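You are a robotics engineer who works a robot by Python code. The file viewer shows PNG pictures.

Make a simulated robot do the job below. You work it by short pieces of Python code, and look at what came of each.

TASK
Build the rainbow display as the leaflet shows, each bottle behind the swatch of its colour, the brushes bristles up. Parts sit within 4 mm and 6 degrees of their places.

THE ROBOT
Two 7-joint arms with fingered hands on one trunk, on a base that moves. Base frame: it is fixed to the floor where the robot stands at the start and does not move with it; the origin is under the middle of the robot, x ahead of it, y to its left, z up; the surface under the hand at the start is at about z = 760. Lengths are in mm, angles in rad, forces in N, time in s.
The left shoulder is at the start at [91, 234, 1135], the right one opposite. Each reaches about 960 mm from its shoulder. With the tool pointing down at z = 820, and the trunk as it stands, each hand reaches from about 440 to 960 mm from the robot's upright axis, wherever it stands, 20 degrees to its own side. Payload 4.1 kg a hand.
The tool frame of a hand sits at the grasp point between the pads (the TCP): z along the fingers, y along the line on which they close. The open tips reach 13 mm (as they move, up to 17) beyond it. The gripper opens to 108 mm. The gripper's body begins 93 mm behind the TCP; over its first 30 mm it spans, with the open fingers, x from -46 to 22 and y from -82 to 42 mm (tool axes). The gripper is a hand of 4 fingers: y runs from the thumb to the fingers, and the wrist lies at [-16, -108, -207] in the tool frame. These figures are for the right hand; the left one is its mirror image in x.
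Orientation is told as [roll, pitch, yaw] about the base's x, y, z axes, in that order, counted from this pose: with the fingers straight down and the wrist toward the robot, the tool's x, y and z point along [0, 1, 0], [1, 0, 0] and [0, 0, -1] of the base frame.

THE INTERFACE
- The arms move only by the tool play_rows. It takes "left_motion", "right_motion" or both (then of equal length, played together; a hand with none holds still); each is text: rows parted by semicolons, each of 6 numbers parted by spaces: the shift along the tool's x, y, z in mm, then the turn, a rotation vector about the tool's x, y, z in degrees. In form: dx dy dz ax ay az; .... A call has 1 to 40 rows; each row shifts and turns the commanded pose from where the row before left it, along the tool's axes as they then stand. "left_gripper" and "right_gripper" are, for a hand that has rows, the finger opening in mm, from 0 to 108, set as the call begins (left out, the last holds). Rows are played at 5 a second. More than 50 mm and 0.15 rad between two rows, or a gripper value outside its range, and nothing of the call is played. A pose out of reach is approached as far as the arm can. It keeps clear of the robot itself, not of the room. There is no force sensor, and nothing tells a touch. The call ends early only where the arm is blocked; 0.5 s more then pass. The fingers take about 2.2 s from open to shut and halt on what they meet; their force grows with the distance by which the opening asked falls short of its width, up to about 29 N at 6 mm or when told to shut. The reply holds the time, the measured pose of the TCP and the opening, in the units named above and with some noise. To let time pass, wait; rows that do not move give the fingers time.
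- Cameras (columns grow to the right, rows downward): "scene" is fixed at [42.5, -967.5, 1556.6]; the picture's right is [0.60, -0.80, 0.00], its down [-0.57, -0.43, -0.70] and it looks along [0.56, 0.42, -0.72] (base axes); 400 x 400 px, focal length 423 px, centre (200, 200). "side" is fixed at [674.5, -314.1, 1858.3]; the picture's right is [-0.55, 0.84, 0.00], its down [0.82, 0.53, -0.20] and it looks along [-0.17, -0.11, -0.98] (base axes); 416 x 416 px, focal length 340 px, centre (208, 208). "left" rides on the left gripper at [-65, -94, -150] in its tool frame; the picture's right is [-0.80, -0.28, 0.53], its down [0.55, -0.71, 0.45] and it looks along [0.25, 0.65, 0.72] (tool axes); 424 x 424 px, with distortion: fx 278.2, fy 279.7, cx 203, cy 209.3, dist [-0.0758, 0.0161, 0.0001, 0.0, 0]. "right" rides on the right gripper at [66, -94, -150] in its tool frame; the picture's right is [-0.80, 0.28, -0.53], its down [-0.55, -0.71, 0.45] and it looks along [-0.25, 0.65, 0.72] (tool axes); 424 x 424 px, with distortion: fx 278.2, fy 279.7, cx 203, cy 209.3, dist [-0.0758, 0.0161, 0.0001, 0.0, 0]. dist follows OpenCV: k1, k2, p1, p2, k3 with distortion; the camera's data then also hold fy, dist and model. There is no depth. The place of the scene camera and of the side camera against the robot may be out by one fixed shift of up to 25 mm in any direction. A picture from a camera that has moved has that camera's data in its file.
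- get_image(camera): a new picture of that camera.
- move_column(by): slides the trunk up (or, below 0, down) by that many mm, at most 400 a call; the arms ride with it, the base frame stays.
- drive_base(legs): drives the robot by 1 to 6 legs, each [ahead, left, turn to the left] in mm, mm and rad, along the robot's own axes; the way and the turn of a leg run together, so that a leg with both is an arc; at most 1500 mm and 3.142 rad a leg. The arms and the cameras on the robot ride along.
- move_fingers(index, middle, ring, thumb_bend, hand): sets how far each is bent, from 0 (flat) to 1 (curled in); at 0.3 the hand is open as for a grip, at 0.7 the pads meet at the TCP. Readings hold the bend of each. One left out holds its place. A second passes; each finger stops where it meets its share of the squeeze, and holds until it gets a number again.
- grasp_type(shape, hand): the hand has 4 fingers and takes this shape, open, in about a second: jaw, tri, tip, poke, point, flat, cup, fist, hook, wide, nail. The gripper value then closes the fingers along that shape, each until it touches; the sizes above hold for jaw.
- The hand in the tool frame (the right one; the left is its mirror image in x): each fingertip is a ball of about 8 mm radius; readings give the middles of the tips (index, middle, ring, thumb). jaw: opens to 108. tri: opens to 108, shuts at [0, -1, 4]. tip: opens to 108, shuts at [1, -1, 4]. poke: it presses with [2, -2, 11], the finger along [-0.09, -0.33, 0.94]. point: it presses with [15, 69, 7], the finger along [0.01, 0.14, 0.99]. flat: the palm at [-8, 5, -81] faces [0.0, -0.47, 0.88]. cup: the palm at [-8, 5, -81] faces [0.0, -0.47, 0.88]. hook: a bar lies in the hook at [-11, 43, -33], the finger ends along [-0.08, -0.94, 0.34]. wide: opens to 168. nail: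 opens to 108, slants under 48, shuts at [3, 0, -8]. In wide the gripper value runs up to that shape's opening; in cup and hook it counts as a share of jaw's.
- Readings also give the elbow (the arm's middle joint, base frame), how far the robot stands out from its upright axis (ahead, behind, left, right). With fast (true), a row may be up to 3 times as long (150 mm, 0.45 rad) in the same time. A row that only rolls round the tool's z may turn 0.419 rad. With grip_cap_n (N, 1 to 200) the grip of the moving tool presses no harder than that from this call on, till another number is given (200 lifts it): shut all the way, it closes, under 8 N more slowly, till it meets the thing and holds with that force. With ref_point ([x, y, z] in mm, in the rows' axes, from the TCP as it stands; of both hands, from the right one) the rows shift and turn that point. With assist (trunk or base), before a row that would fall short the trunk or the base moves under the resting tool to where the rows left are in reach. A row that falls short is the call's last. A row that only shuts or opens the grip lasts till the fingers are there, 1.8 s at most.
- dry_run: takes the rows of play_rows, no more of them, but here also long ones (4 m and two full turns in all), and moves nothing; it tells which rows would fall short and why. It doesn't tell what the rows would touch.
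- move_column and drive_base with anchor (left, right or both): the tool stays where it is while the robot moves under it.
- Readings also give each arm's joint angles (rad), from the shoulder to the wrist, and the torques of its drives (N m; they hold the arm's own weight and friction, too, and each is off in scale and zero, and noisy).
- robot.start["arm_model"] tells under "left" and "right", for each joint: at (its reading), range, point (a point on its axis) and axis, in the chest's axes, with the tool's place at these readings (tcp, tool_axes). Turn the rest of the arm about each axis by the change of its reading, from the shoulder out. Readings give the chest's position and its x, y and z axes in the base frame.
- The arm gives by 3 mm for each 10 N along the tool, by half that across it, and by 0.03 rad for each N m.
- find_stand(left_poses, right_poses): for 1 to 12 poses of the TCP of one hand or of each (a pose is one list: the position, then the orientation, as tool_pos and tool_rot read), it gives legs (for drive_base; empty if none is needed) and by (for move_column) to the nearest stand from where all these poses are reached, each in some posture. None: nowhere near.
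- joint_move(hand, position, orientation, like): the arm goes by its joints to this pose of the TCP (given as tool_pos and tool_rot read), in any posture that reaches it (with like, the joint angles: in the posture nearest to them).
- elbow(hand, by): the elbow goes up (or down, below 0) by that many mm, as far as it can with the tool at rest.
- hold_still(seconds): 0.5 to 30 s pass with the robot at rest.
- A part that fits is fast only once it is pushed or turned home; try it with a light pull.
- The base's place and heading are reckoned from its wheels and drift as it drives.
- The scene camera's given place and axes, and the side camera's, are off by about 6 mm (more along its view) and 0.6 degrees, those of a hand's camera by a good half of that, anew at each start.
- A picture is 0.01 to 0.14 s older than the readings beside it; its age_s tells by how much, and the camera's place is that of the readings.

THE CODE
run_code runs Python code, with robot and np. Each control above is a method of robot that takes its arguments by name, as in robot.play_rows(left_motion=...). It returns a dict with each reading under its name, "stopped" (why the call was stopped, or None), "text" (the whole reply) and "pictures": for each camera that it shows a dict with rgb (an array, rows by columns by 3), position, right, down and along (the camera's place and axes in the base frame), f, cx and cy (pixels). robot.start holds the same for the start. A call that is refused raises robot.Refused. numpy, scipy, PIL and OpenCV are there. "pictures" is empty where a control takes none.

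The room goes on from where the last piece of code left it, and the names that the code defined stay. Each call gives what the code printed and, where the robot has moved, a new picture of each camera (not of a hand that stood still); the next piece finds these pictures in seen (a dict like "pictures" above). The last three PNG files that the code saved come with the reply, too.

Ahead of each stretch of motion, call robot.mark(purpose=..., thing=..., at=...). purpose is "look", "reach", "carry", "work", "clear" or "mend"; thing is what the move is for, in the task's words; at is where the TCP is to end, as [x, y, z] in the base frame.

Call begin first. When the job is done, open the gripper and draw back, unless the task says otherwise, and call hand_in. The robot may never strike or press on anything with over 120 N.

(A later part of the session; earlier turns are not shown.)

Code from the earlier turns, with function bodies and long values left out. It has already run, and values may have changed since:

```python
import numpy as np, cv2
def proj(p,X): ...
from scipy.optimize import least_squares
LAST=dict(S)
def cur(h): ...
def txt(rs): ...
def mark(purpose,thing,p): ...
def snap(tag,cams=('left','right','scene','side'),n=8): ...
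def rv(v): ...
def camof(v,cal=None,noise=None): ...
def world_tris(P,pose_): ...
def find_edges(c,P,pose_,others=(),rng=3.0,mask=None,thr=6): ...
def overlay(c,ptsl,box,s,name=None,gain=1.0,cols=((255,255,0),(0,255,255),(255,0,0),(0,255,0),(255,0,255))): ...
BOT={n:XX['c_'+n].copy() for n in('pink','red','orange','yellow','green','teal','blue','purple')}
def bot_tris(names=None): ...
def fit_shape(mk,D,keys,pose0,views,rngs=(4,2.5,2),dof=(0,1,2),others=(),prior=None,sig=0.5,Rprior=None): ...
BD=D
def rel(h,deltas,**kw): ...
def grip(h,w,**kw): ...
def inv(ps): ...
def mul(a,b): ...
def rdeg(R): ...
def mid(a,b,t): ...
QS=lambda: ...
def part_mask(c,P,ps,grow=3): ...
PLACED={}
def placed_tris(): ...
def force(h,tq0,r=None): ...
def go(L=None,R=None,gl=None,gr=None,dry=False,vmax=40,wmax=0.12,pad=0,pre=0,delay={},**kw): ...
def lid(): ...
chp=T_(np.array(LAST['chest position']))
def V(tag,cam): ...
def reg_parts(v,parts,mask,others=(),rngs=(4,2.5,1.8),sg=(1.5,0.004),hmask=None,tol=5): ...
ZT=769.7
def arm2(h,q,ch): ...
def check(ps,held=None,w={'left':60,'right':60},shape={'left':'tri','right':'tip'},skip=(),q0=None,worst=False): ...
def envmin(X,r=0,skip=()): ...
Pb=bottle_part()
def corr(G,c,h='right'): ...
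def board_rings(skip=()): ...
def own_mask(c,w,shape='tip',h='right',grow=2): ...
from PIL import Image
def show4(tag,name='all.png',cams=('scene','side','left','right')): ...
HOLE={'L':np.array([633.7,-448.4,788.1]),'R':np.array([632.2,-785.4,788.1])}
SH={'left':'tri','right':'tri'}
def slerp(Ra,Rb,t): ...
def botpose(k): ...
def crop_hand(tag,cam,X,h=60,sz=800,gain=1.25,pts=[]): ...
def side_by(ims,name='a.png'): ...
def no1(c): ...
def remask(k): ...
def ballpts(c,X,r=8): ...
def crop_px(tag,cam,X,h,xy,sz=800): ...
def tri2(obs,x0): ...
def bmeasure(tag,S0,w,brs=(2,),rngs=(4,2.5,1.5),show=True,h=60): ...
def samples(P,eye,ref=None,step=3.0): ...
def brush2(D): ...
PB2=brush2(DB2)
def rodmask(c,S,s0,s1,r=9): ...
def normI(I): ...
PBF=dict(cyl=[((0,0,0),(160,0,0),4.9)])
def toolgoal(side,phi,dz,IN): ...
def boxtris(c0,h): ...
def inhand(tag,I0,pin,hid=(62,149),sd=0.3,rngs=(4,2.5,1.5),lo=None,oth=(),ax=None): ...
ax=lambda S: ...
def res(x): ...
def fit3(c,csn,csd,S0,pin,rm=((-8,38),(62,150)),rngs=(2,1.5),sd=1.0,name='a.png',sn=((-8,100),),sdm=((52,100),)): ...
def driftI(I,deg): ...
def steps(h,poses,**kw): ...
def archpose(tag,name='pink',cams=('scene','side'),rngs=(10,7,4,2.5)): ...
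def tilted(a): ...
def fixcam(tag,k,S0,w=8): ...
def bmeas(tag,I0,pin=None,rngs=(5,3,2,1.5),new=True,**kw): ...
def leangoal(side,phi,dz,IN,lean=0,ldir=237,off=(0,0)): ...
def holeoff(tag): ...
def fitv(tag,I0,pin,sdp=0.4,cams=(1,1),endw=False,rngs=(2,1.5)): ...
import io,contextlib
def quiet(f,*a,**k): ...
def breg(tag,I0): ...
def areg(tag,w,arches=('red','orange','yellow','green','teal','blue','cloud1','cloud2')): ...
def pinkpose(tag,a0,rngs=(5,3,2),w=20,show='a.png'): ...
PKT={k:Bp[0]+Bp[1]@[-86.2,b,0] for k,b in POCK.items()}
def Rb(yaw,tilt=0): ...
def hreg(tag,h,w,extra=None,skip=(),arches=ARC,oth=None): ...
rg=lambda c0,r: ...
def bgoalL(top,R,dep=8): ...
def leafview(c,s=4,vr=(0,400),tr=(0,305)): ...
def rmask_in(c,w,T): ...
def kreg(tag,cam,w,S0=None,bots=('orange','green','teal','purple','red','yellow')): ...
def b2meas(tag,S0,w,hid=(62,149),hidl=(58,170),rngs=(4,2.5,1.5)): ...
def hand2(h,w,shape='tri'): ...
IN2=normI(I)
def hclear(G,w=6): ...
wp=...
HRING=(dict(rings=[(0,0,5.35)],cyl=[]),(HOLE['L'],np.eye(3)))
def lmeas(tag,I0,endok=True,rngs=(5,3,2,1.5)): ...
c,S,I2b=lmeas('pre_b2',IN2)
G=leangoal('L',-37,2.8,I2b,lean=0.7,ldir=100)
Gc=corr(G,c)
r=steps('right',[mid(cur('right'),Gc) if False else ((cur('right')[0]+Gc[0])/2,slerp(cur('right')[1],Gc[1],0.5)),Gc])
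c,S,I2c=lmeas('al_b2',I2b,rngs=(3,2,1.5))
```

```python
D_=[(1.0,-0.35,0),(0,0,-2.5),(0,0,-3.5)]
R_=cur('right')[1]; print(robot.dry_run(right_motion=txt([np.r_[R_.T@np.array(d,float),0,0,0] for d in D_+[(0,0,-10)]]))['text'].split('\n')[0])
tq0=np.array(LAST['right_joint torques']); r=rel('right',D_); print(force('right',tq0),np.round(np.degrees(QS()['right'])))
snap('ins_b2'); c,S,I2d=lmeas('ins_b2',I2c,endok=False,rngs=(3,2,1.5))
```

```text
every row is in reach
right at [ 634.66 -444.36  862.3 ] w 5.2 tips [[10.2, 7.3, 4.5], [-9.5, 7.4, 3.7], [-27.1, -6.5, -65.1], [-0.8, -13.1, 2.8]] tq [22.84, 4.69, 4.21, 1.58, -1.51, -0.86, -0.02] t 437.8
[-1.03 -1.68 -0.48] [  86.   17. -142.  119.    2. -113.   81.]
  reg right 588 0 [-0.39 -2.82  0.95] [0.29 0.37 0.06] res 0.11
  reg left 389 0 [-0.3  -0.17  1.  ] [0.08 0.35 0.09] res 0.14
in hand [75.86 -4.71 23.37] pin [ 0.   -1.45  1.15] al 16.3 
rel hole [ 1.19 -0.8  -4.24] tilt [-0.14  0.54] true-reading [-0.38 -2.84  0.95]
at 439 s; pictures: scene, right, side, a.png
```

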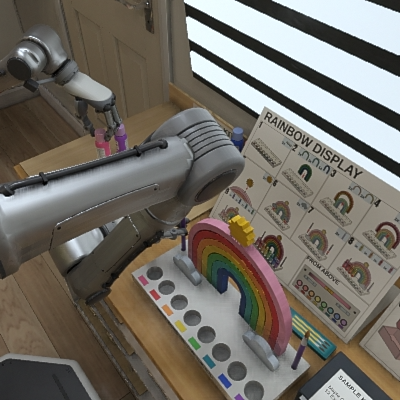

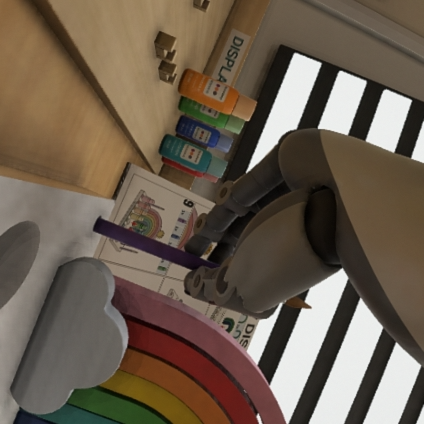

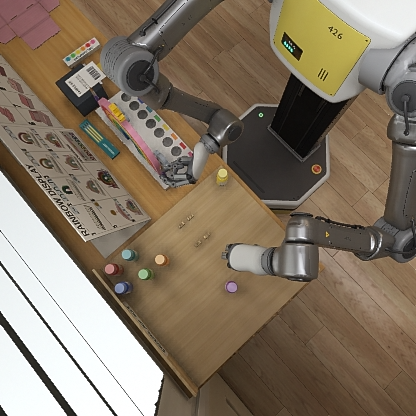

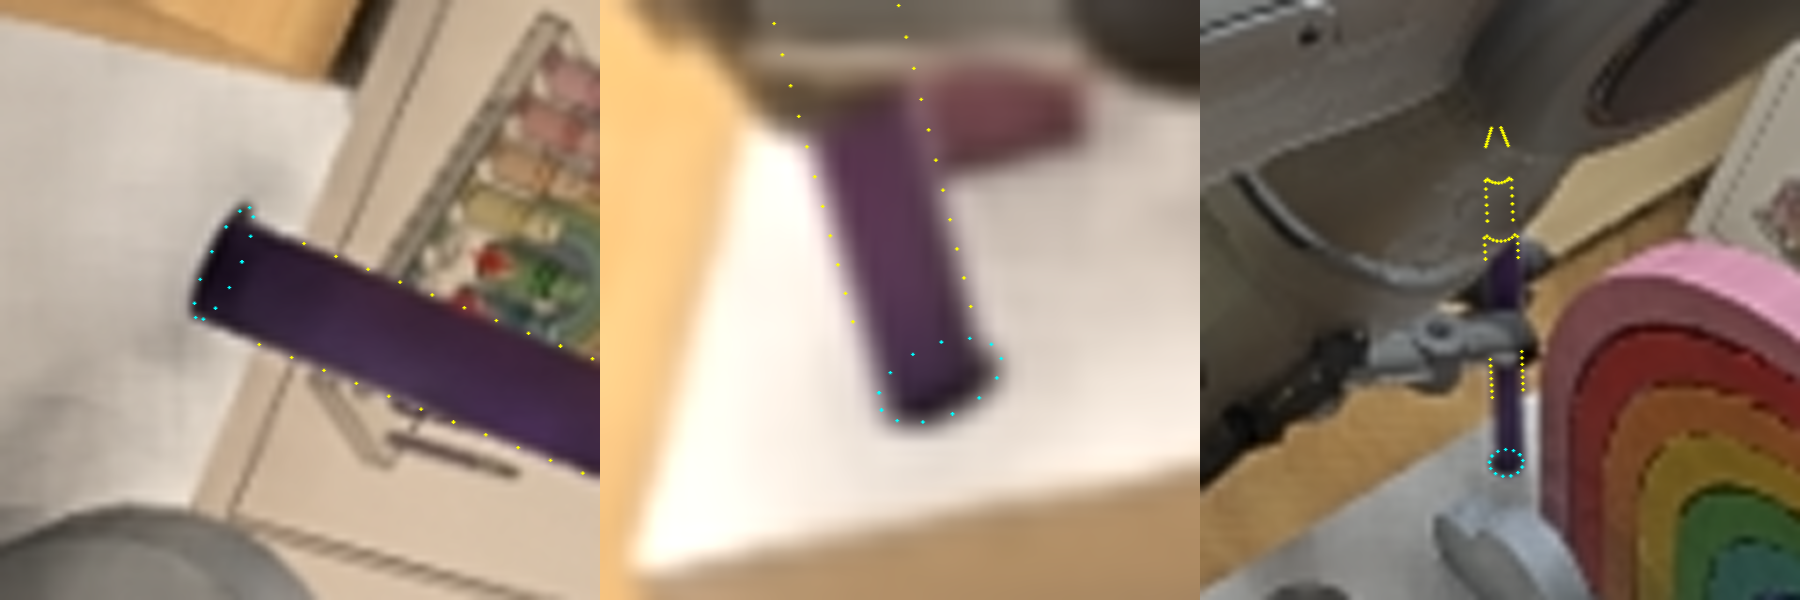

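```python
r=rel('right',[(-0.6,0.7,-3),(0,0.2,-5),(0,0.2,-4)]); print(force('right',tq0),np.round(np.degrees(QS()['right'])))
snap('seat_b2'); c,S,I2e=lmeas('seat_b2',I2d,endok=False,rngs=(3,2,1.5)); print(hclear(c['tool']),hclear(c['tool'],16))
```

```text
right at [ 633.31 -443.56  850.46] w 5.2 tips [[10.2, 7.3, 4.5], [-9.5, 7.4, 3.7], [-27.1, -6.5, -65.1], [-0.8, -13.1, 2.8]] tq [22.4, 4.55, 4.82, 2.48, -1.51, -0.83, -0.14] t 440.1
[ 0.94 -1.63 -1.11] [  81.   18. -139.  117.   -2. -113.   76.]
  reg right 573 0 [ 0.47 -1.86  0.62] [ 0.17  0.03 -0.04] res 0.12
  reg left 351 0 [-0.28 -0.2   0.94] [0.06 0.33 0.11] res 0.14
in hand [74.89 -5.2  24.06] pin [ 0.   -1.3   1.37] al 16.8 
rel hole [  1.01  -0.19 -15.76] tilt [-0.5   1.34] true-reading [ 0.47 -1.87  0.61]
({'p_pink': 12.4, 'p_cloud2': 30.2, 'b_yellow': 22.0}, 37) ({'p_pink': 8.3, 'p_cloud2': 27.1, 'b_yellow': 22.0}, 37)
at 440 s; pictures: scene, right, side, a.png
```

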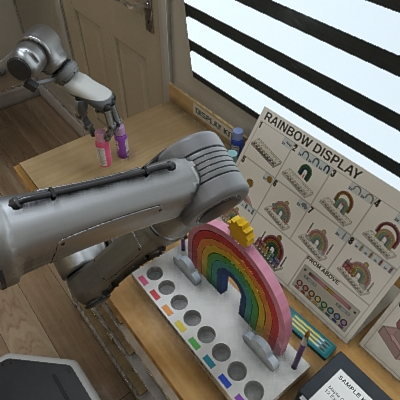

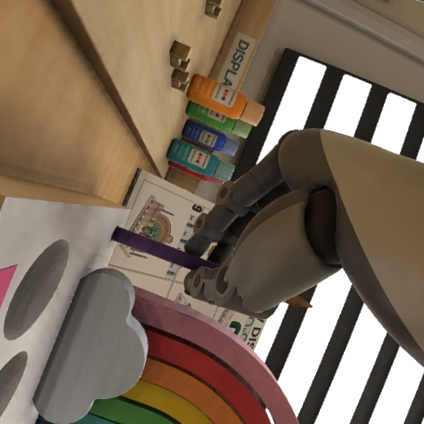

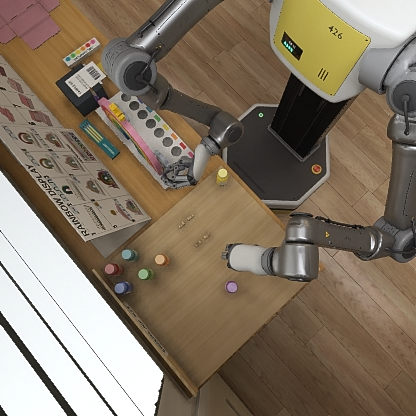

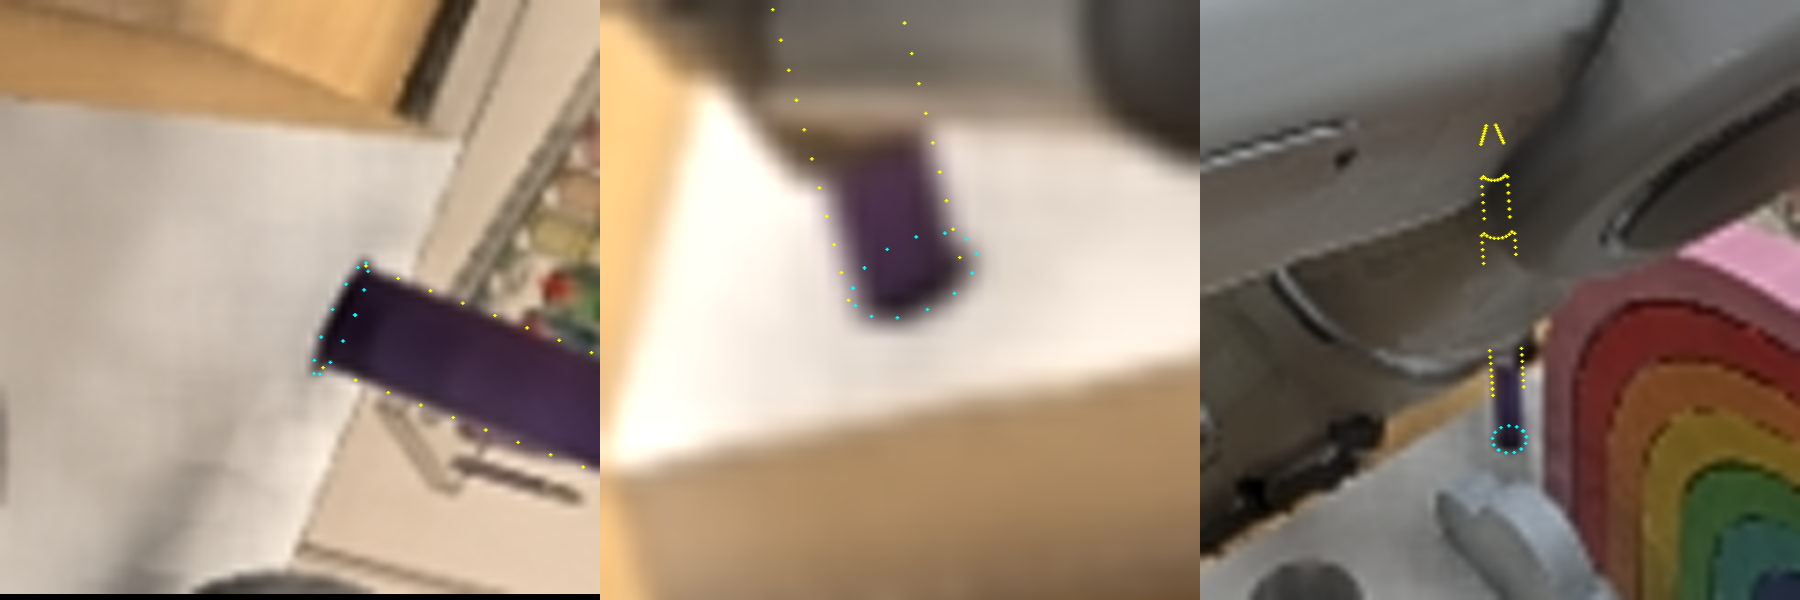

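```python
ims=[crop_hand('b0','right',BOT['yellow']-[0,0,50],62,gain=1.3),crop_hand('low_b1','right',BOT['orange']-[0,0,50],62,gain=1.2)]
side_by(ims,'a.png')
side_by([Image.fromarray(overlay(camof(V(t,'left')),[],(170,225,300,335),4.6,None,1.0)) for t in('grip_pinkb','hv_b2','seat_b2')],'b.png')
```

```text
at 440 s; pictures: a.png, b.png
```

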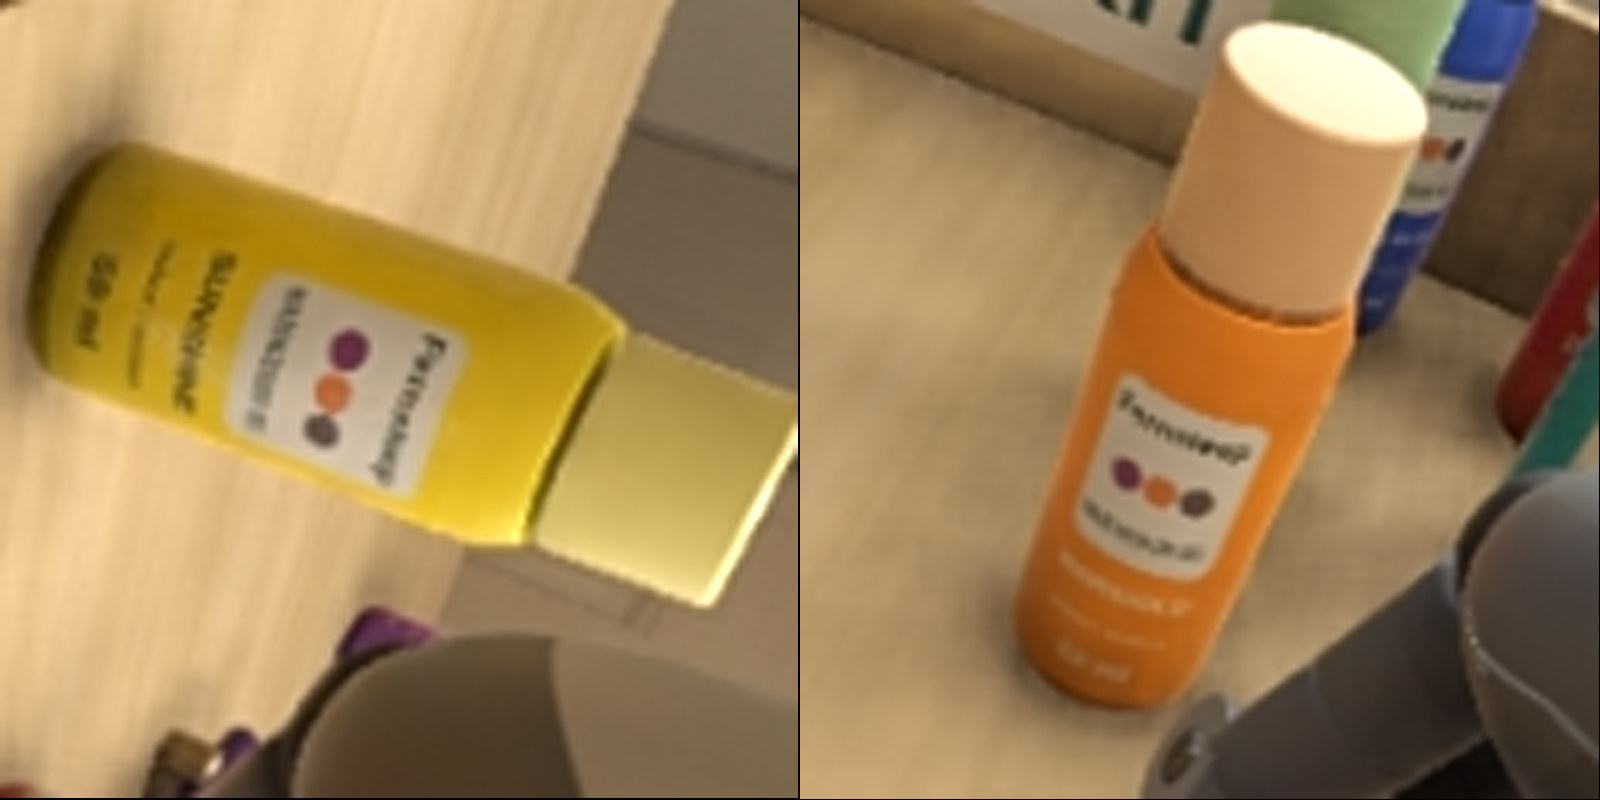

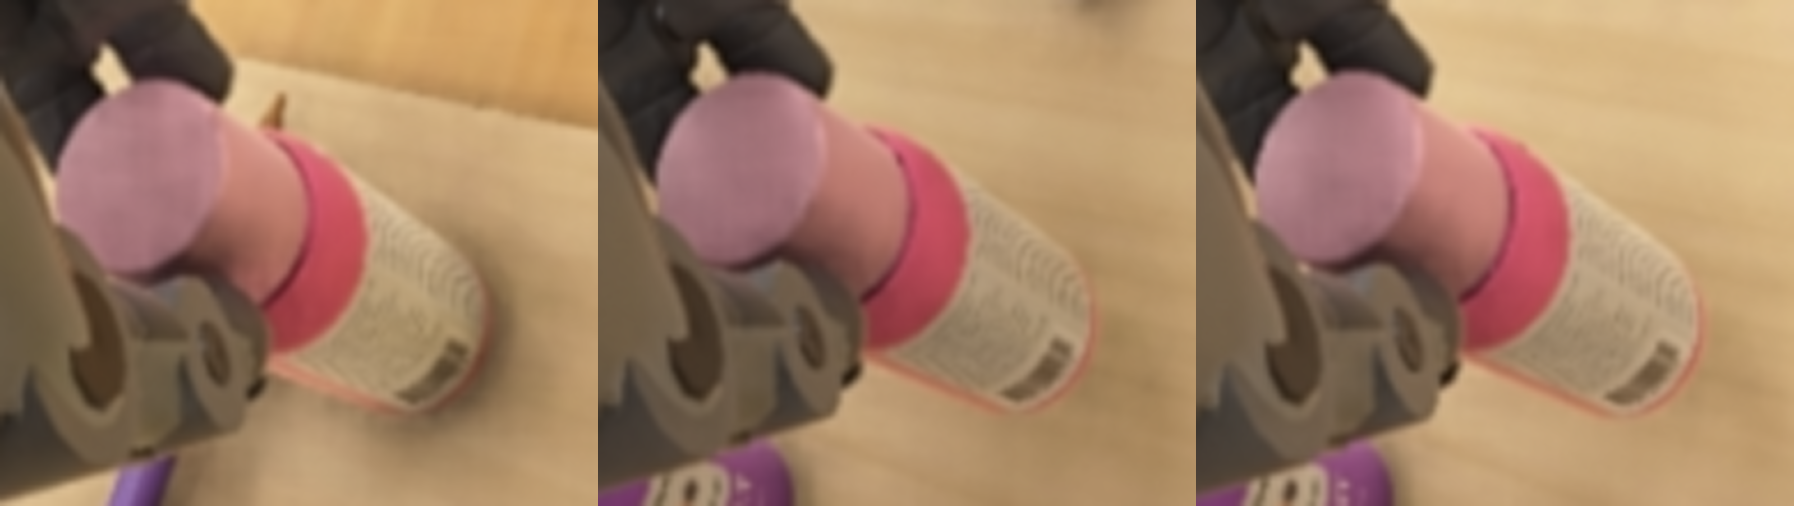

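```python
_samples2=samples
def samples(P,eye,ref=None,step=3.0):
    if 'bot' not in P: return _samples2(P,eye,ref,step)
    D=P['bot']; X=[];Tn=[];W=[]; e=np.array(eye,float); rho=np.hypot(e[0],e[1]); a0=np.arctan2(e[1],e[0])
    for (s0,s1,r,n,w) in[(4,66,D['r'],20,1),(77,97,D['rc'],7,.7)]:
        da=np.arccos(min(r/rho,1))
        for s in np.linspace(s0,s1,n):
            for sg in(1,-1): a=a0+sg*da; X.append([r*np.cos(a),r*np.sin(a),s]); Tn.append([0,0,1]); W.append(w)
    def ring(s,r,angs,w):
        for d in angs: a=a0+d; X.append([r*np.cos(a),r*np.sin(a),s]); Tn.append([-np.sin(a),np.cos(a),0]); W.append(w)
    ring(D['H'],D['rt'],np.linspace(0,6.283,28,endpoint=False),1); ring(D['h2'],D['rc']+.2,np.linspace(-1.1,1.1,11),.6)
    el=np.arctan2(e[2],rho-D['r']); b=D['b']
    for d in np.linspace(-1.3,1.3,17):
        t=np.arctan(np.cos(d)/np.tan(max(el,.05))); ring(b-b*np.sin(t),D['r']-b+b*np.cos(t),[d],1)
    return np.array(X),np.array(Tn,float),np.array(W,float)
BD2=dict(r=16.85,rc=13.5,H=99.4,rt=13.2,h2=75.3,b=2.5)
def bottle2(D): return dict(bot=D,cyl=[((0,0,3),(0,0,66),D['r']-1.2),((0,0,66),(0,0,98),D['rc']-1)])
for k,tags in[('yellow',[('b0','right'),('done_c1','right'),('pre_c1','right'),('done_rb1','right'),('hv_pinkb','left')]),('orange',[('low_b1','right'),('hv_b1','right'),('hv_b2','right'),('lift3_b1','left'),('pre_b2','right')])]:
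    vw=[(camof(V(*t)),own_mask(camof(V(*t)),40,'tri',t[1])) for t in tags]
    S_,D_,vis=fit_shape(bottle2,BD2,['r','rc','H','rt','h2','b'],(np.array([*BOT[k][:2],ZT]),np.eye(3)),vw,rngs=(3,2,1.5),dof=(0,1,2),others=bot_tris([n for n in BOT if n!=k])); print(k,S_[0],{a_:round(b_,2) for a_,b_ in D_.items()})
side_by([Image.fromarray(overlay(vw[0][0],[vis[0]],(180,40,300,180),6,None,1.1)),Image.fromarray(overlay(vw[3][0],[vis[3]],(270,105,340,185),10,None,1.1))])
```

```text
fit n [39, 110, 68, 110, 61] med 0.21 sd [0.07 0.09 0.33 0.08 0.12 0.35 0.09 0.39 1.08]
yellow [ 502.94 -330.87  769.  ] {'r': 17.23, 'rc': 14.03, 'H': 101.54, 'rt': 13.37, 'h2': 76.68, 'b': 6.21}
  fit n [110, 104, 110, 109, 109] med 0.19 sd [0.17 0.04 0.31 0.05 0.1  0.34 0.08 0.37 0.67]
orange [ 810.31 -260.45  768.36] {'r': 17.08, 'rc': 14.19, 'H': 101.73, 'rt': 13.35, 'h2': 76.13, 'b': 2.87}
at 440 s; pictures: a.png
```

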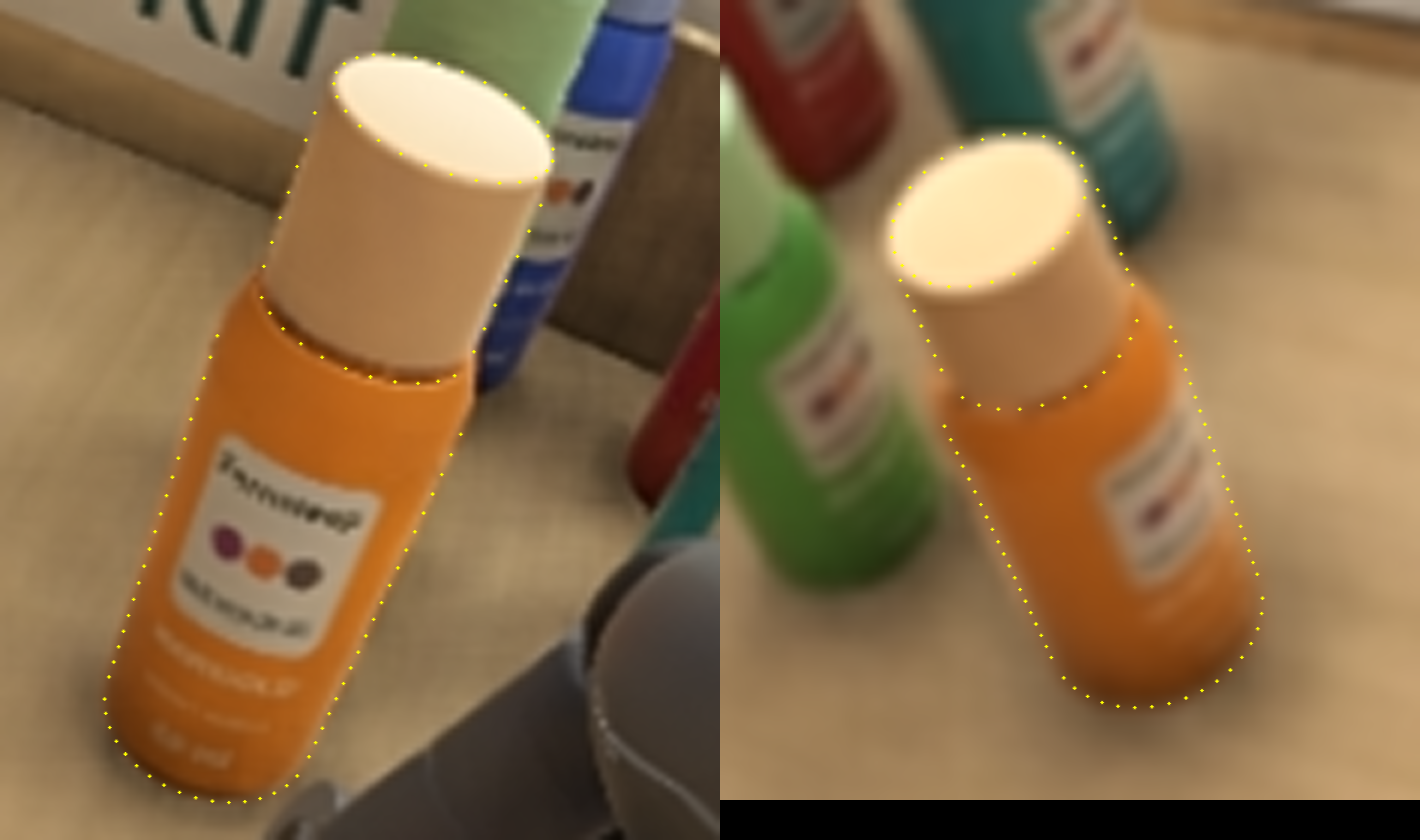

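```python
BD2=dict(r=17.05,rc=14.05,H=101.,rt=13.35,h2=75.7,b=2.5); PB_=bottle2(BD2); ZB=769.2
BOT['yellow']=np.array([503.0,-330.8,870.2]); BOT['orange']=np.array([810.3,-260.5,870.2])
def bgoalH(h,top,R,dep=9): return (np.array(top)-[0,0,dep]-R@np.array([0.6 if h=='right' else -0.6,0.8,0]),R)
P0=cur('right'); zt=P0[1][:,2]; RET=(P0[0]-zt*24+[0,1,5],P0[1])
PLACED['brush2']=(PBF,(HOLE['L']-[0,0,19.5],np.array([[0,0,1.],[0,1,0],[-1,0,0]]).T))
ps=go(R=[(RET[0],RET[1],12)],dry=True,pre=2); check(ps,w={'left':25,'right':16},shape=SH,skip=('brush2',))
for yaw in(10,25,40):
    GY=bgoalH('right',BOT['yellow'],Rb(yaw)); HY=(GY[0]+[0,0,33],GY[1])
    wp=[RET,((580,-405,925),slerp(P0[1],GY[1],0.2)),((520,-350,950),slerp(P0[1],GY[1],0.8)),(HY[0]+[0,0,18],HY[1]),(HY[0],HY[1],20)]
    ps=go(R=wp+[(GY[0],GY[1],14)],dry=True,vmax=42,wmax=0.13); ps['right']=ps['right'][2:]; check(ps,w={'left':25,'right':50},shape=SH,skip=('yellow',))
```

```text
6 rows; every row is in reach
  right hand (10, 'b_yellow', 5) floor (37, 0) arm (33, 'p_sun', 5) held None q [  74.   21. -130.  117.   -9. -115.   64.] 
  arm-arm [214, 214, 213, 210, 207, 206]
17 rows; every row is in reach
  right hand (43, 'p_brush2', 0) floor (80, 14) arm (46, 'p_sun', 14) held None q [  70.   27. -102.  136.   22.  -97.  118.] 
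  arm-arm [194, 189, 185, 182, 180, 178, 177, 177, 176, 176, 177, 178, 180, 181, 182]
16 rows; every row is in reach
  right hand (47, 'p_brush2', 0) floor (80, 13) arm (67, 'p_sun', 11) held None q [ 63.  32. -97. 136.  16. -88.  98.] 
  arm-arm [193, 189, 185, 182, 179, 177, 175, 173, 172, 172, 173, 175, 177, 177]
16 rows; every row is in reach
  right hand (46, 'p_brush2', 0) floor (80, 13) arm (77, 'p_sun', 0) held None q [ 63.  37. -97. 136.  16. -75.  84.] 
  arm-arm [194, 189, 185, 182, 179, 176, 173, 171, 169, 168, 170, 171, 173, 174]
at 440 s; pictures: scene, side
```

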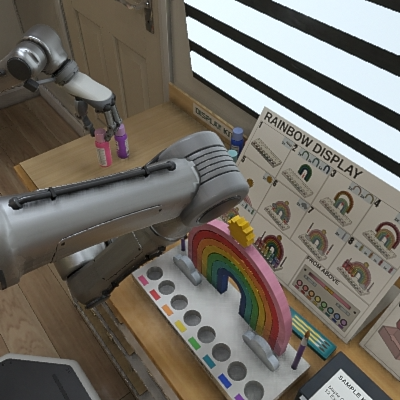

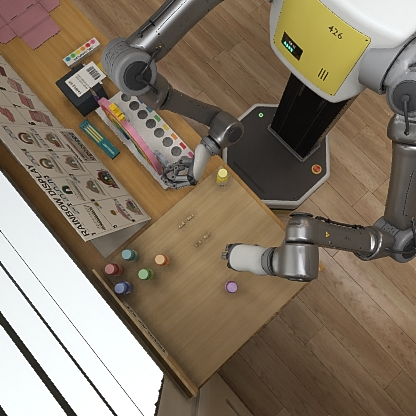

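```python
dh=zt.copy(); dh[2]=0; dh/=np.linalg.norm(dh); RET=(P0[0]-dh*22+[0,0,24],P0[1])
ps=go(R=[(RET[0],RET[1],14)],dry=True,pre=2); check(ps,w={'left':25,'right':16},shape=SH,skip=('brush2',))
mark('clear','brush',RET[0])
r=go(R=[(RET[0],RET[1],14)],gr=16,pre=2)
snap('done_b2'); v=V('done_b2','right'); v['noise']=np.zeros(6); c=camof(v); S0=PLACED['brush2'][1]; mk=own_mask(c,16,'tri')|part_mask(c,PBF,S0,6)
reg_parts(v,[board_rings()]+[PLACED[k] for k in('cloud2','pink','red','orange','yellow','green')]+[(Pb,(BOT[k]-[0,0,BD['H']],np.eye(3))) for k in('orange','teal')],mk,placed_tris()+bot_tris()+[lid()],rngs=(5,3,2,1.5),sg=(2.5,0.004)); c=camof(v)
cl=kreg('done_b2','left',16,S0)
side_by([crop_hand('done_b2','right',HOLE['L']+[0,0,70],100,sz=600,gain=1.6,pts=[ax(S0)]),crop_hand('done_b2','left',HOLE['L']+[0,0,50],70,sz=600,gain=1.1,pts=[ax(S0)]),crop_hand('done_b2','side',HOLE['L']+[0,0,80],70,sz=600,gain=1.3,pts=[ax(S0)])])
```

```text
6 rows; every row is in reach
  right hand (10, 'p_pink', 0) floor (37, 0) arm (38, 'p_sun', 5) held None q [  76.   22. -129.  119.   -9. -115.   63.] 
  arm-arm [214, 214, 213, 209, 206, 205]
right at [ 615.35 -430.26  874.59] err [-0.48 -0.07  0.13] rot err [ 0.09  0.04 -0.09] w 14.5 q [  74.   23. -128.  120.  -11. -115.   61.] t 442.8
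  reg right 626 0 [ 1.17 -0.94  0.85] [0.18 0.34 0.06] res 0.11
  reg left 391 0 [-0.36  0.05  0.91] [0.04 0.32 0.1 ] res 0.14
at 443 s; pictures: scene, right, side, a.png
```

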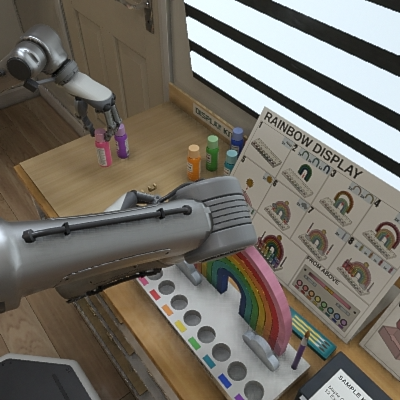

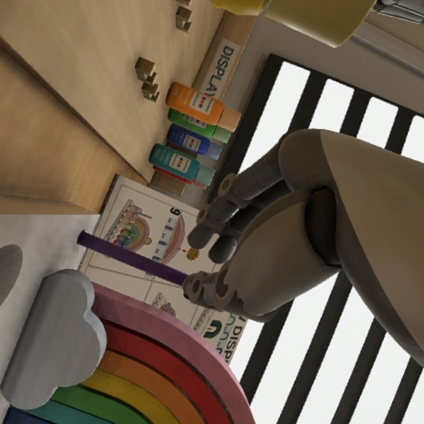

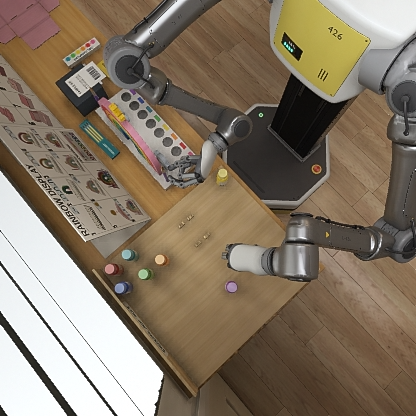

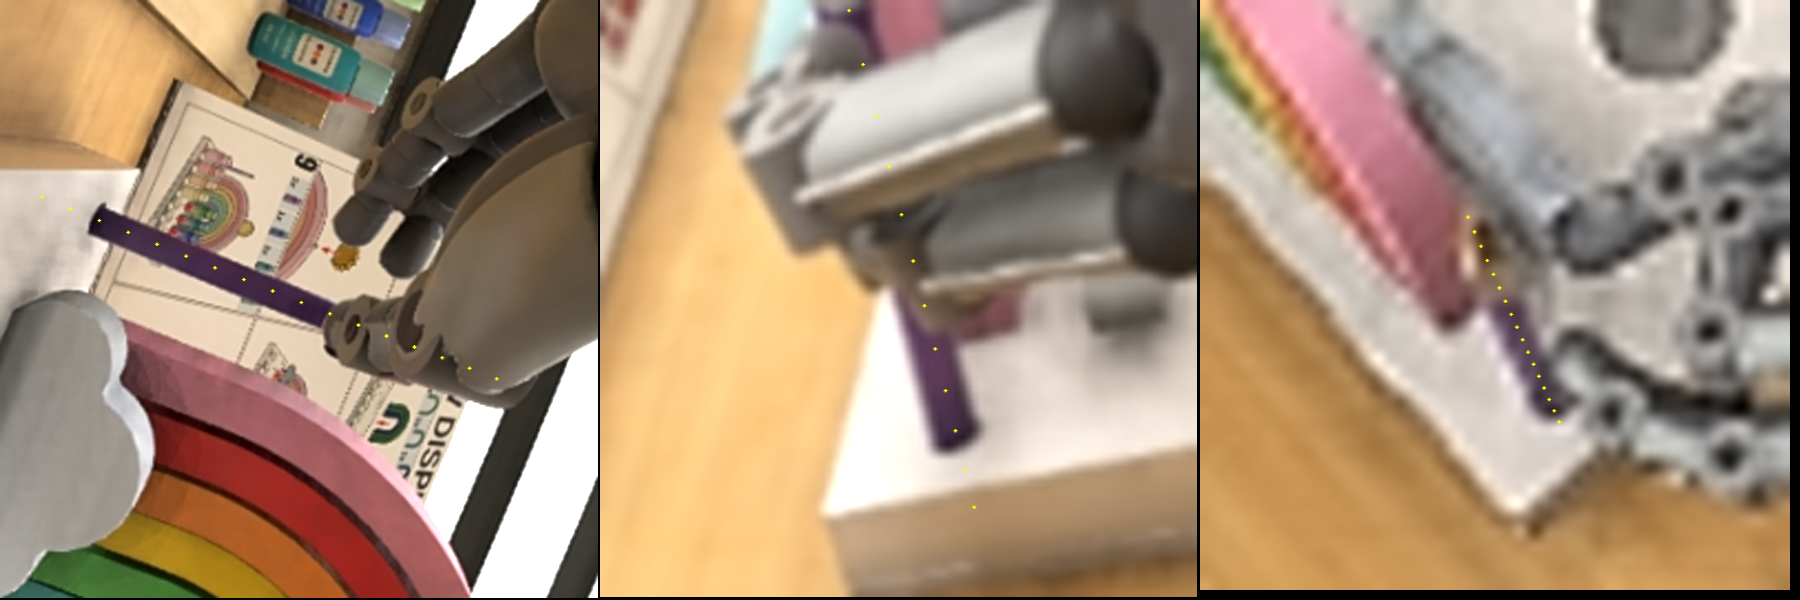

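```python
P0=cur('right'); GY=bgoalH('right',BOT['yellow'],Rb(30)); HY=(GY[0]+[0,0,33],GY[1])
wp=[((588,-408,925),slerp(P0[1],GY[1],0.15)),((522,-352,955),slerp(P0[1],GY[1],0.8)),(HY[0]+[0,0,18],HY[1]),(HY[0],HY[1],20)]
ps=go(R=wp,dry=True,vmax=42,wmax=0.13); check(ps,w={'left':25,'right':50},shape=SH,worst=True)
def hmin(h,ps,w,skip=()):
    So,ro=hand2(h,w,'tri'); return [envmin(So@R_.T+p_,ro,skip) for p_,R_ in ps[h]]
print(hmin('right',ps,50)[:7])
for yaw in(10,25):
    GPk=bgoalH('right',PKT['yellow']+[0,0,101-19.5],Rb(yaw))
    ps=go(R=wp+[GY,(GY[0]+[0,0,50],GY[1]),((535,-480,915),GPk[1]),(GPk[0]+[0,0,40],GPk[1]),GPk],dry=True,vmax=45,wmax=0.14); ps['right']=ps['right'][-12:]; check(ps,w={'left':25,'right':40},shape=SH,skip=('yellow',))
```

```text
13 rows; every row is in reach
  right hand (18, 'b_yellow', 12) floor (75, 0) arm (37, 'p_sun', 0) held None q [ 51.  30. -81. 139.  18. -95.  78.] [37, 40, 42, 46, 54, 73, 75]
  arm-arm [203, 194, 188, 185, 182, 180, 177, 175, 174, 172, 171, 172, 172]
[('b_yellow', 30), ('p_brush2', 44), ('p_brush2', 56), ('p_brush2', 66), ('p_brush2', 76), ('b_yellow', 79), ('b_yellow', 76)]
21 rows; every row is in reach
  right hand (18, 'p_green', 10) floor (61, 11) arm (69, 'p_sun', 0) held None q [ 35.  72. -74. 142.  12. -69.  82.] 
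  arm-arm [174, 174, 178, 175, 199, 236, 278, 320, 363, 367, 367, 367]
21 rows; every row is in reach
  right hand (19, 'p_green', 10) floor (61, 11) arm (69, 'p_sun', 0) held None q [ 38.  77. -77. 140.  16. -53.  70.] 
  arm-arm [174, 174, 178, 175, 198, 234, 272, 313, 355, 367, 367, 367]
at 443 s; pictures: scene, side
```

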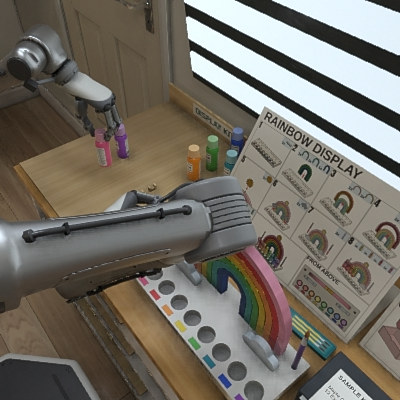

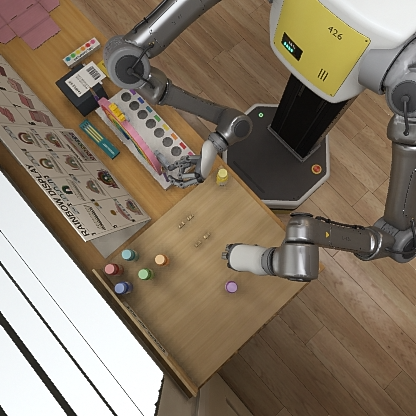

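```python
GY=bgoalH('right',BOT['yellow'],Rb(35)); HY=(GY[0]+[0,0,33],GY[1])
wp=[((588,-408,925),slerp(P0[1],GY[1],0.15)),((522,-352,950),slerp(P0[1],GY[1],0.8)),(HY[0]+[0,0,18],HY[1]),(HY[0],HY[1],20)]
go(R=wp,dry=True,vmax=42,wmax=0.13)
mark('reach','yellow bottle',GY[0])
r=go(R=wp,gr=50,vmax=42,wmax=0.13); print(r['stopped'])
def othermask(c,h,tag):
    o='left' if h=='right' else 'right'; So,ro=hand2(o,LAST[o+'_width'],'tri'); p,R=cur(o); Xa,ra=arm2(o,np.array(QS()[o]),chp); X=np.vstack([So@R.T+p,Xa]); ro=np.r_[ro,ra]
    m=np.zeros(c['rgb'].shape[:2],np.uint8); d=(X-c['position'])@c['along']
    for a_,rr,z,x in zip(proj(c,X),ro,d,X):
        if z>rr+15 and z>0.5*np.linalg.norm(x-c['position']): cv2.circle(m,(int(a_[0]),int(a_[1])),int((rr+3)*c['f']/z+1),1,-1)
    return m>0
INPK={}   # bottles already in their pockets
def btop(k): return (np.array([BOT[k][0],BOT[k][1],BOT[k][2]-101]),np.eye(3))
def btris(skip=()): return [world_tris(dict(cyl=[((0,0,0),(0,0,72),17),((0,0,72),(0,0,101),14)]),btop(k)) for k in BOT if k not in skip]
def kitview(tag,h,k,w):
    "register the hand camera on what is known, then find bottle k"
    snap(tag,(h,'scene','side')); v=V(tag,h); v['noise']=np.zeros(6); c=camof(v); mk=own_mask(c,w,'tri',h)|othermask(c,h,tag); m2=mk|part_mask(c,Pb,btop(k),5)
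    parts=[board_rings(tuple(INPK))]+[PLACED[n] for n in('cloud2','pink')]+[(PB_,btop(n)) for n in BOT if n!=k]
    reg_parts(v,parts,m2,placed_tris()+btris((k,))+[lid()],rngs=(5,3,2,1.5),sg=(2,0.004)); c=camof(v)
    S,_,vis=fit_shape(lambda D:PB_,{},[],(np.array([*BOT[k][:2],ZB]),np.eye(3)),[(c,mk)],rngs=(5,3,2,1.5),dof=(0,1),others=btris((k,)))
    print(k,S[0],'was',BOT[k],'true-reading',c['tool'][0]-cur(h)[0]); overlay(c,[vis[0]],(0,0,424,424),2.2,'a.png',1.1); return c,S
c,Sy=kitview('hv_yb','right','yellow',50)
```

```text
13 rows; every row is in reach
right at [ 503.34 -332.13  891.65] err [ 0.65 -0.38 -2.55] rot err [ 0.31 -0.02  0.19] w 46.8 q [ 45.  31. -75. 140.  17. -93.  67.] t 446.0
None
  reg right 251 0 [ 0.59 -1.35 -0.25] [-0.34 -0.17  0.02] res 0.08
  fit n [100] med 0.25 sd [0.12 0.1 ]
yellow [ 503.28 -330.84  769.2 ] was [ 503.  -330.8  870.2] true-reading [ 0.59 -1.36 -0.25]
at 446 s; pictures: scene, right, side, a.png
```

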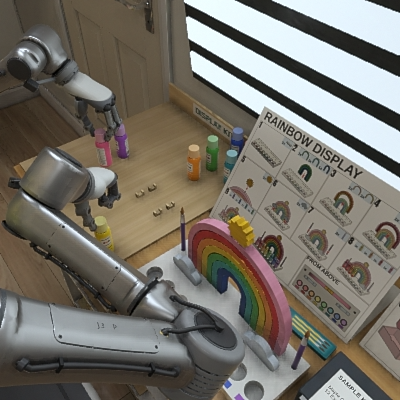

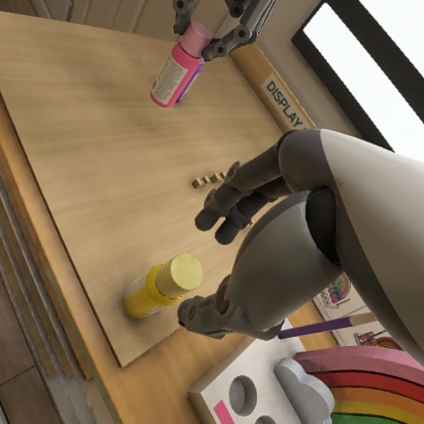

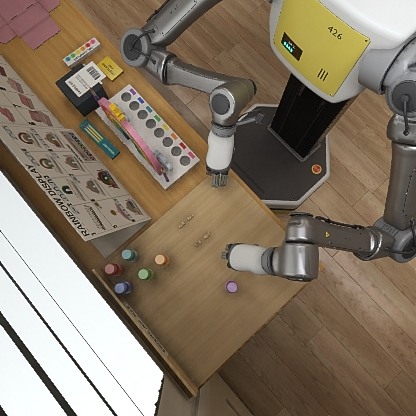

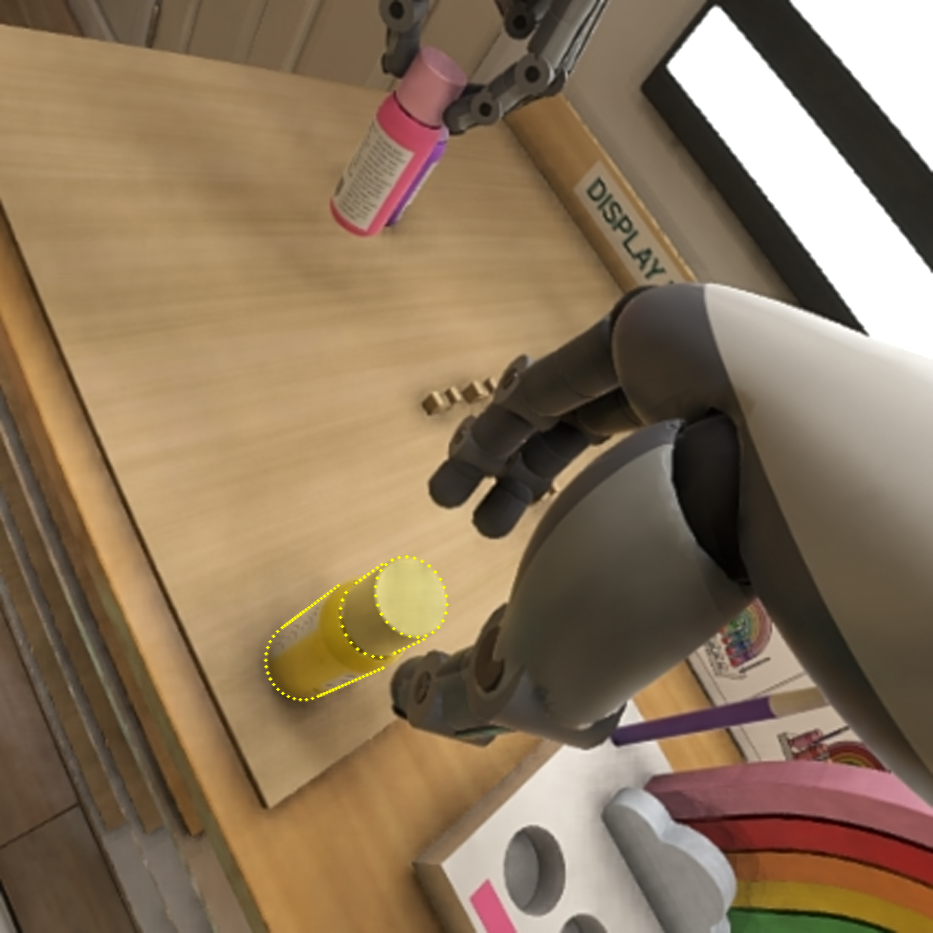

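```python
def takebottle(h,k,c,S,R,cap=8):
    G=bgoalH(h,S[0]+[0,0,101],R); r=go(**{h[0].upper():[corr(G,c,h)]},vmax=16)
    tq=np.array(LAST[h+'_joint torques']); grip(h,0,grip_cap_n=cap); print('force',force(h,tq))
    tag='grip_'+k+'b'; snap(tag,(h,)); v=V(tag,h); v['noise']=np.zeros(6); c=camof(v); w=LAST[h+'_width']; mk=own_mask(c,w,'tri',h)|othermask(c,h,tag); m2=mk|part_mask(c,Pb,btop(k),5)
    parts=[board_rings(tuple(INPK))]+[PLACED[n] for n in('cloud2','pink')]+[(PB_,btop(n)) for n in BOT if n!=k]
    reg_parts(v,parts,m2,placed_tris()+btris((k,))+[lid()],rngs=(5,3,2,1.5),sg=(2,0.004)); c=camof(v)
    S2,_,vis=fit_shape(lambda D:PB_,{},[],S,[(c,heldmask(c,h))],rngs=(3,2,1.5),dof=(0,1,3,4),others=btris((k,)))
    IN=mul(inv(c['tool']),S2); print('moved',S2[0]-S[0],rdeg(S2[1]),'in hand: foot',IN[0],'grip',IN[0]+IN[1][:,2]*88)
    uv=proj(c,(S2[0]+[0,0,50])[None])[0]; overlay(c,[vis[0]],(uv[0]-75,uv[1]-75,uv[0]+75,uv[1]+75),5,'a.png',1.1); BOT.pop(k); return IN
def heldmask(c,h):
    "only the thumb hides the held bottle"
    s=1 if h=='right' else -1; t=np.array(LAST[h+'_fingertips'][3]); m=np.zeros(c['rgb'].shape[:2],np.uint8); T=c['tool']
    pts=[(t,9.5),(t+[0,-8,-18],12),(np.array([0,-40,-48.]),16),(np.array([0,-38,-85.]),24)]
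    for (a_,ra),(b_,rb) in zip(pts[:-1],pts[1:]):
        for q in np.linspace(0,1,7):
            X=T[0]+T[1]@(a_+(b_-a_)*q); uv=proj(c,X[None])[0]; cv2.circle(m,(int(uv[0]),int(uv[1])),int((ra+(rb-ra)*q+1)*c['f']/((X-c['position'])@c['along']))+1,1,-1)
    return m>0
INY=takebottle('right','yellow',c,Sy,Rb(35))
```

```text
right at [ 502.28 -331.69  863.4 ] err [-0.1  -1.26  1.95] rot err [-0.2  -0.11  0.06] w 46.8 q [ 42.  30. -78. 136.  13. -90.  67.] t 447.3
right w 19.3 tips [[9.5, 15.3, 4.6], [-9.1, 15.9, 3.2], [-26.5, -8.1, -60.8], [-0.9, -21.0, 3.4]] at [ 502.37 -331.68  863.54] t 448.8
force [ 1.43  1.23 -1.05]
  reg right 226 0 [ 0.16 -0.32  0.98] [ 0.07 -0.08 -0.33] res 0.05
  fit n [77] med 0.18 sd [0.27 0.17 0.24 0.3 ]
moved [-0.81 -1.49  0.  ] [-0.26  0.1  -0.  ] in hand: foot [-0.52 -0.52 95.31] grip [-0.03  0.1   7.31]
at 449 s; pictures: scene, right, side, a.png
```

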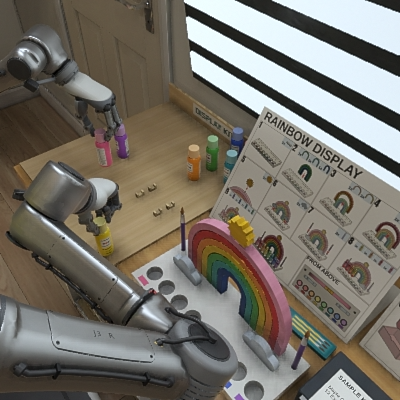

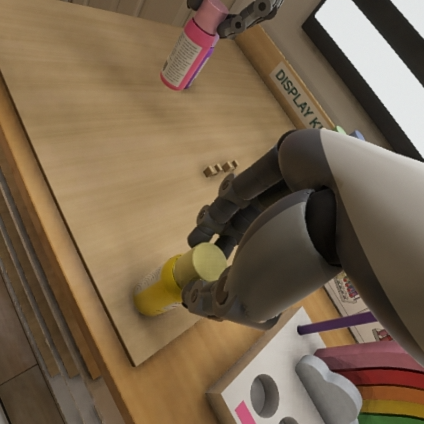

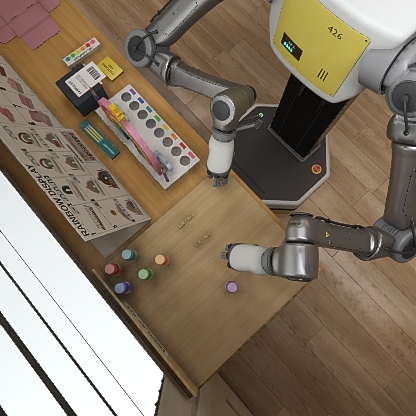

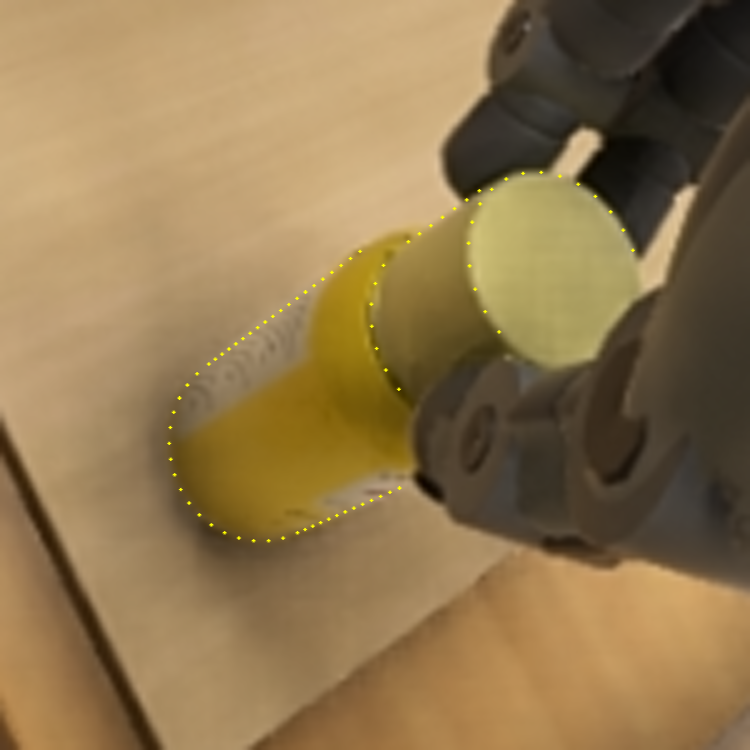

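```python
def pgoal(k,dz,IN,yaw,off=(0,0)):
    "tool pose that has the held bottle upright with its foot dz over the pocket's rim"
    a_=IN[1][:,2]; R0=Rb(yaw); w_=R0@a_; ax_=np.cross(w_,[0,0,1.]); R=rv(ax_/max(np.linalg.norm(ax_),1e-9)*np.arccos(np.clip(w_[2],-1,1)))@R0
    return (PKT[k]+[off[0],off[1],dz]-R@IN[0],R)
PBH=dict(cyl=[((0,0,0),(0,0,72),17),((0,0,72),(0,0,101),14)])
P0=cur('right'); GH=pgoal('yellow',7,INY,35)
wp=[(P0[0]+[0,0,20],P0[1],14),(P0[0]+[8,-25,52],P0[1],30),((540,-520,912),GH[1]),(GH[0]+[0,3,14],GH[1],30),(GH[0],GH[1],12)]
ps=go(R=wp,dry=True,vmax=42); check(ps,held=('right',PBH,INY),w={'left':25,'right':22},shape=SH)
print([round((mul(p_,INY)[0][2]),0) for p_ in ps['right']])
```

```text
12 rows; every row is in reach
  right hand (20, 'p_orange', 9) floor (86, 0) arm (104, 'p_pink', 2) held (37, 'p_cloud2', 7) q [ 29.  77. -59. 143.  32. -52.  49.] 
  arm-arm [180, 179, 186, 206, 239, 275, 312, 345, 367, 367, 367, 367]
[773.0, 785.0, 806.0, 820.0, 819.0, 818.0, 817.0, 815.0, 812.0, 808.0, 799.0, 795.0]
at 449 s; pictures: scene, side
```

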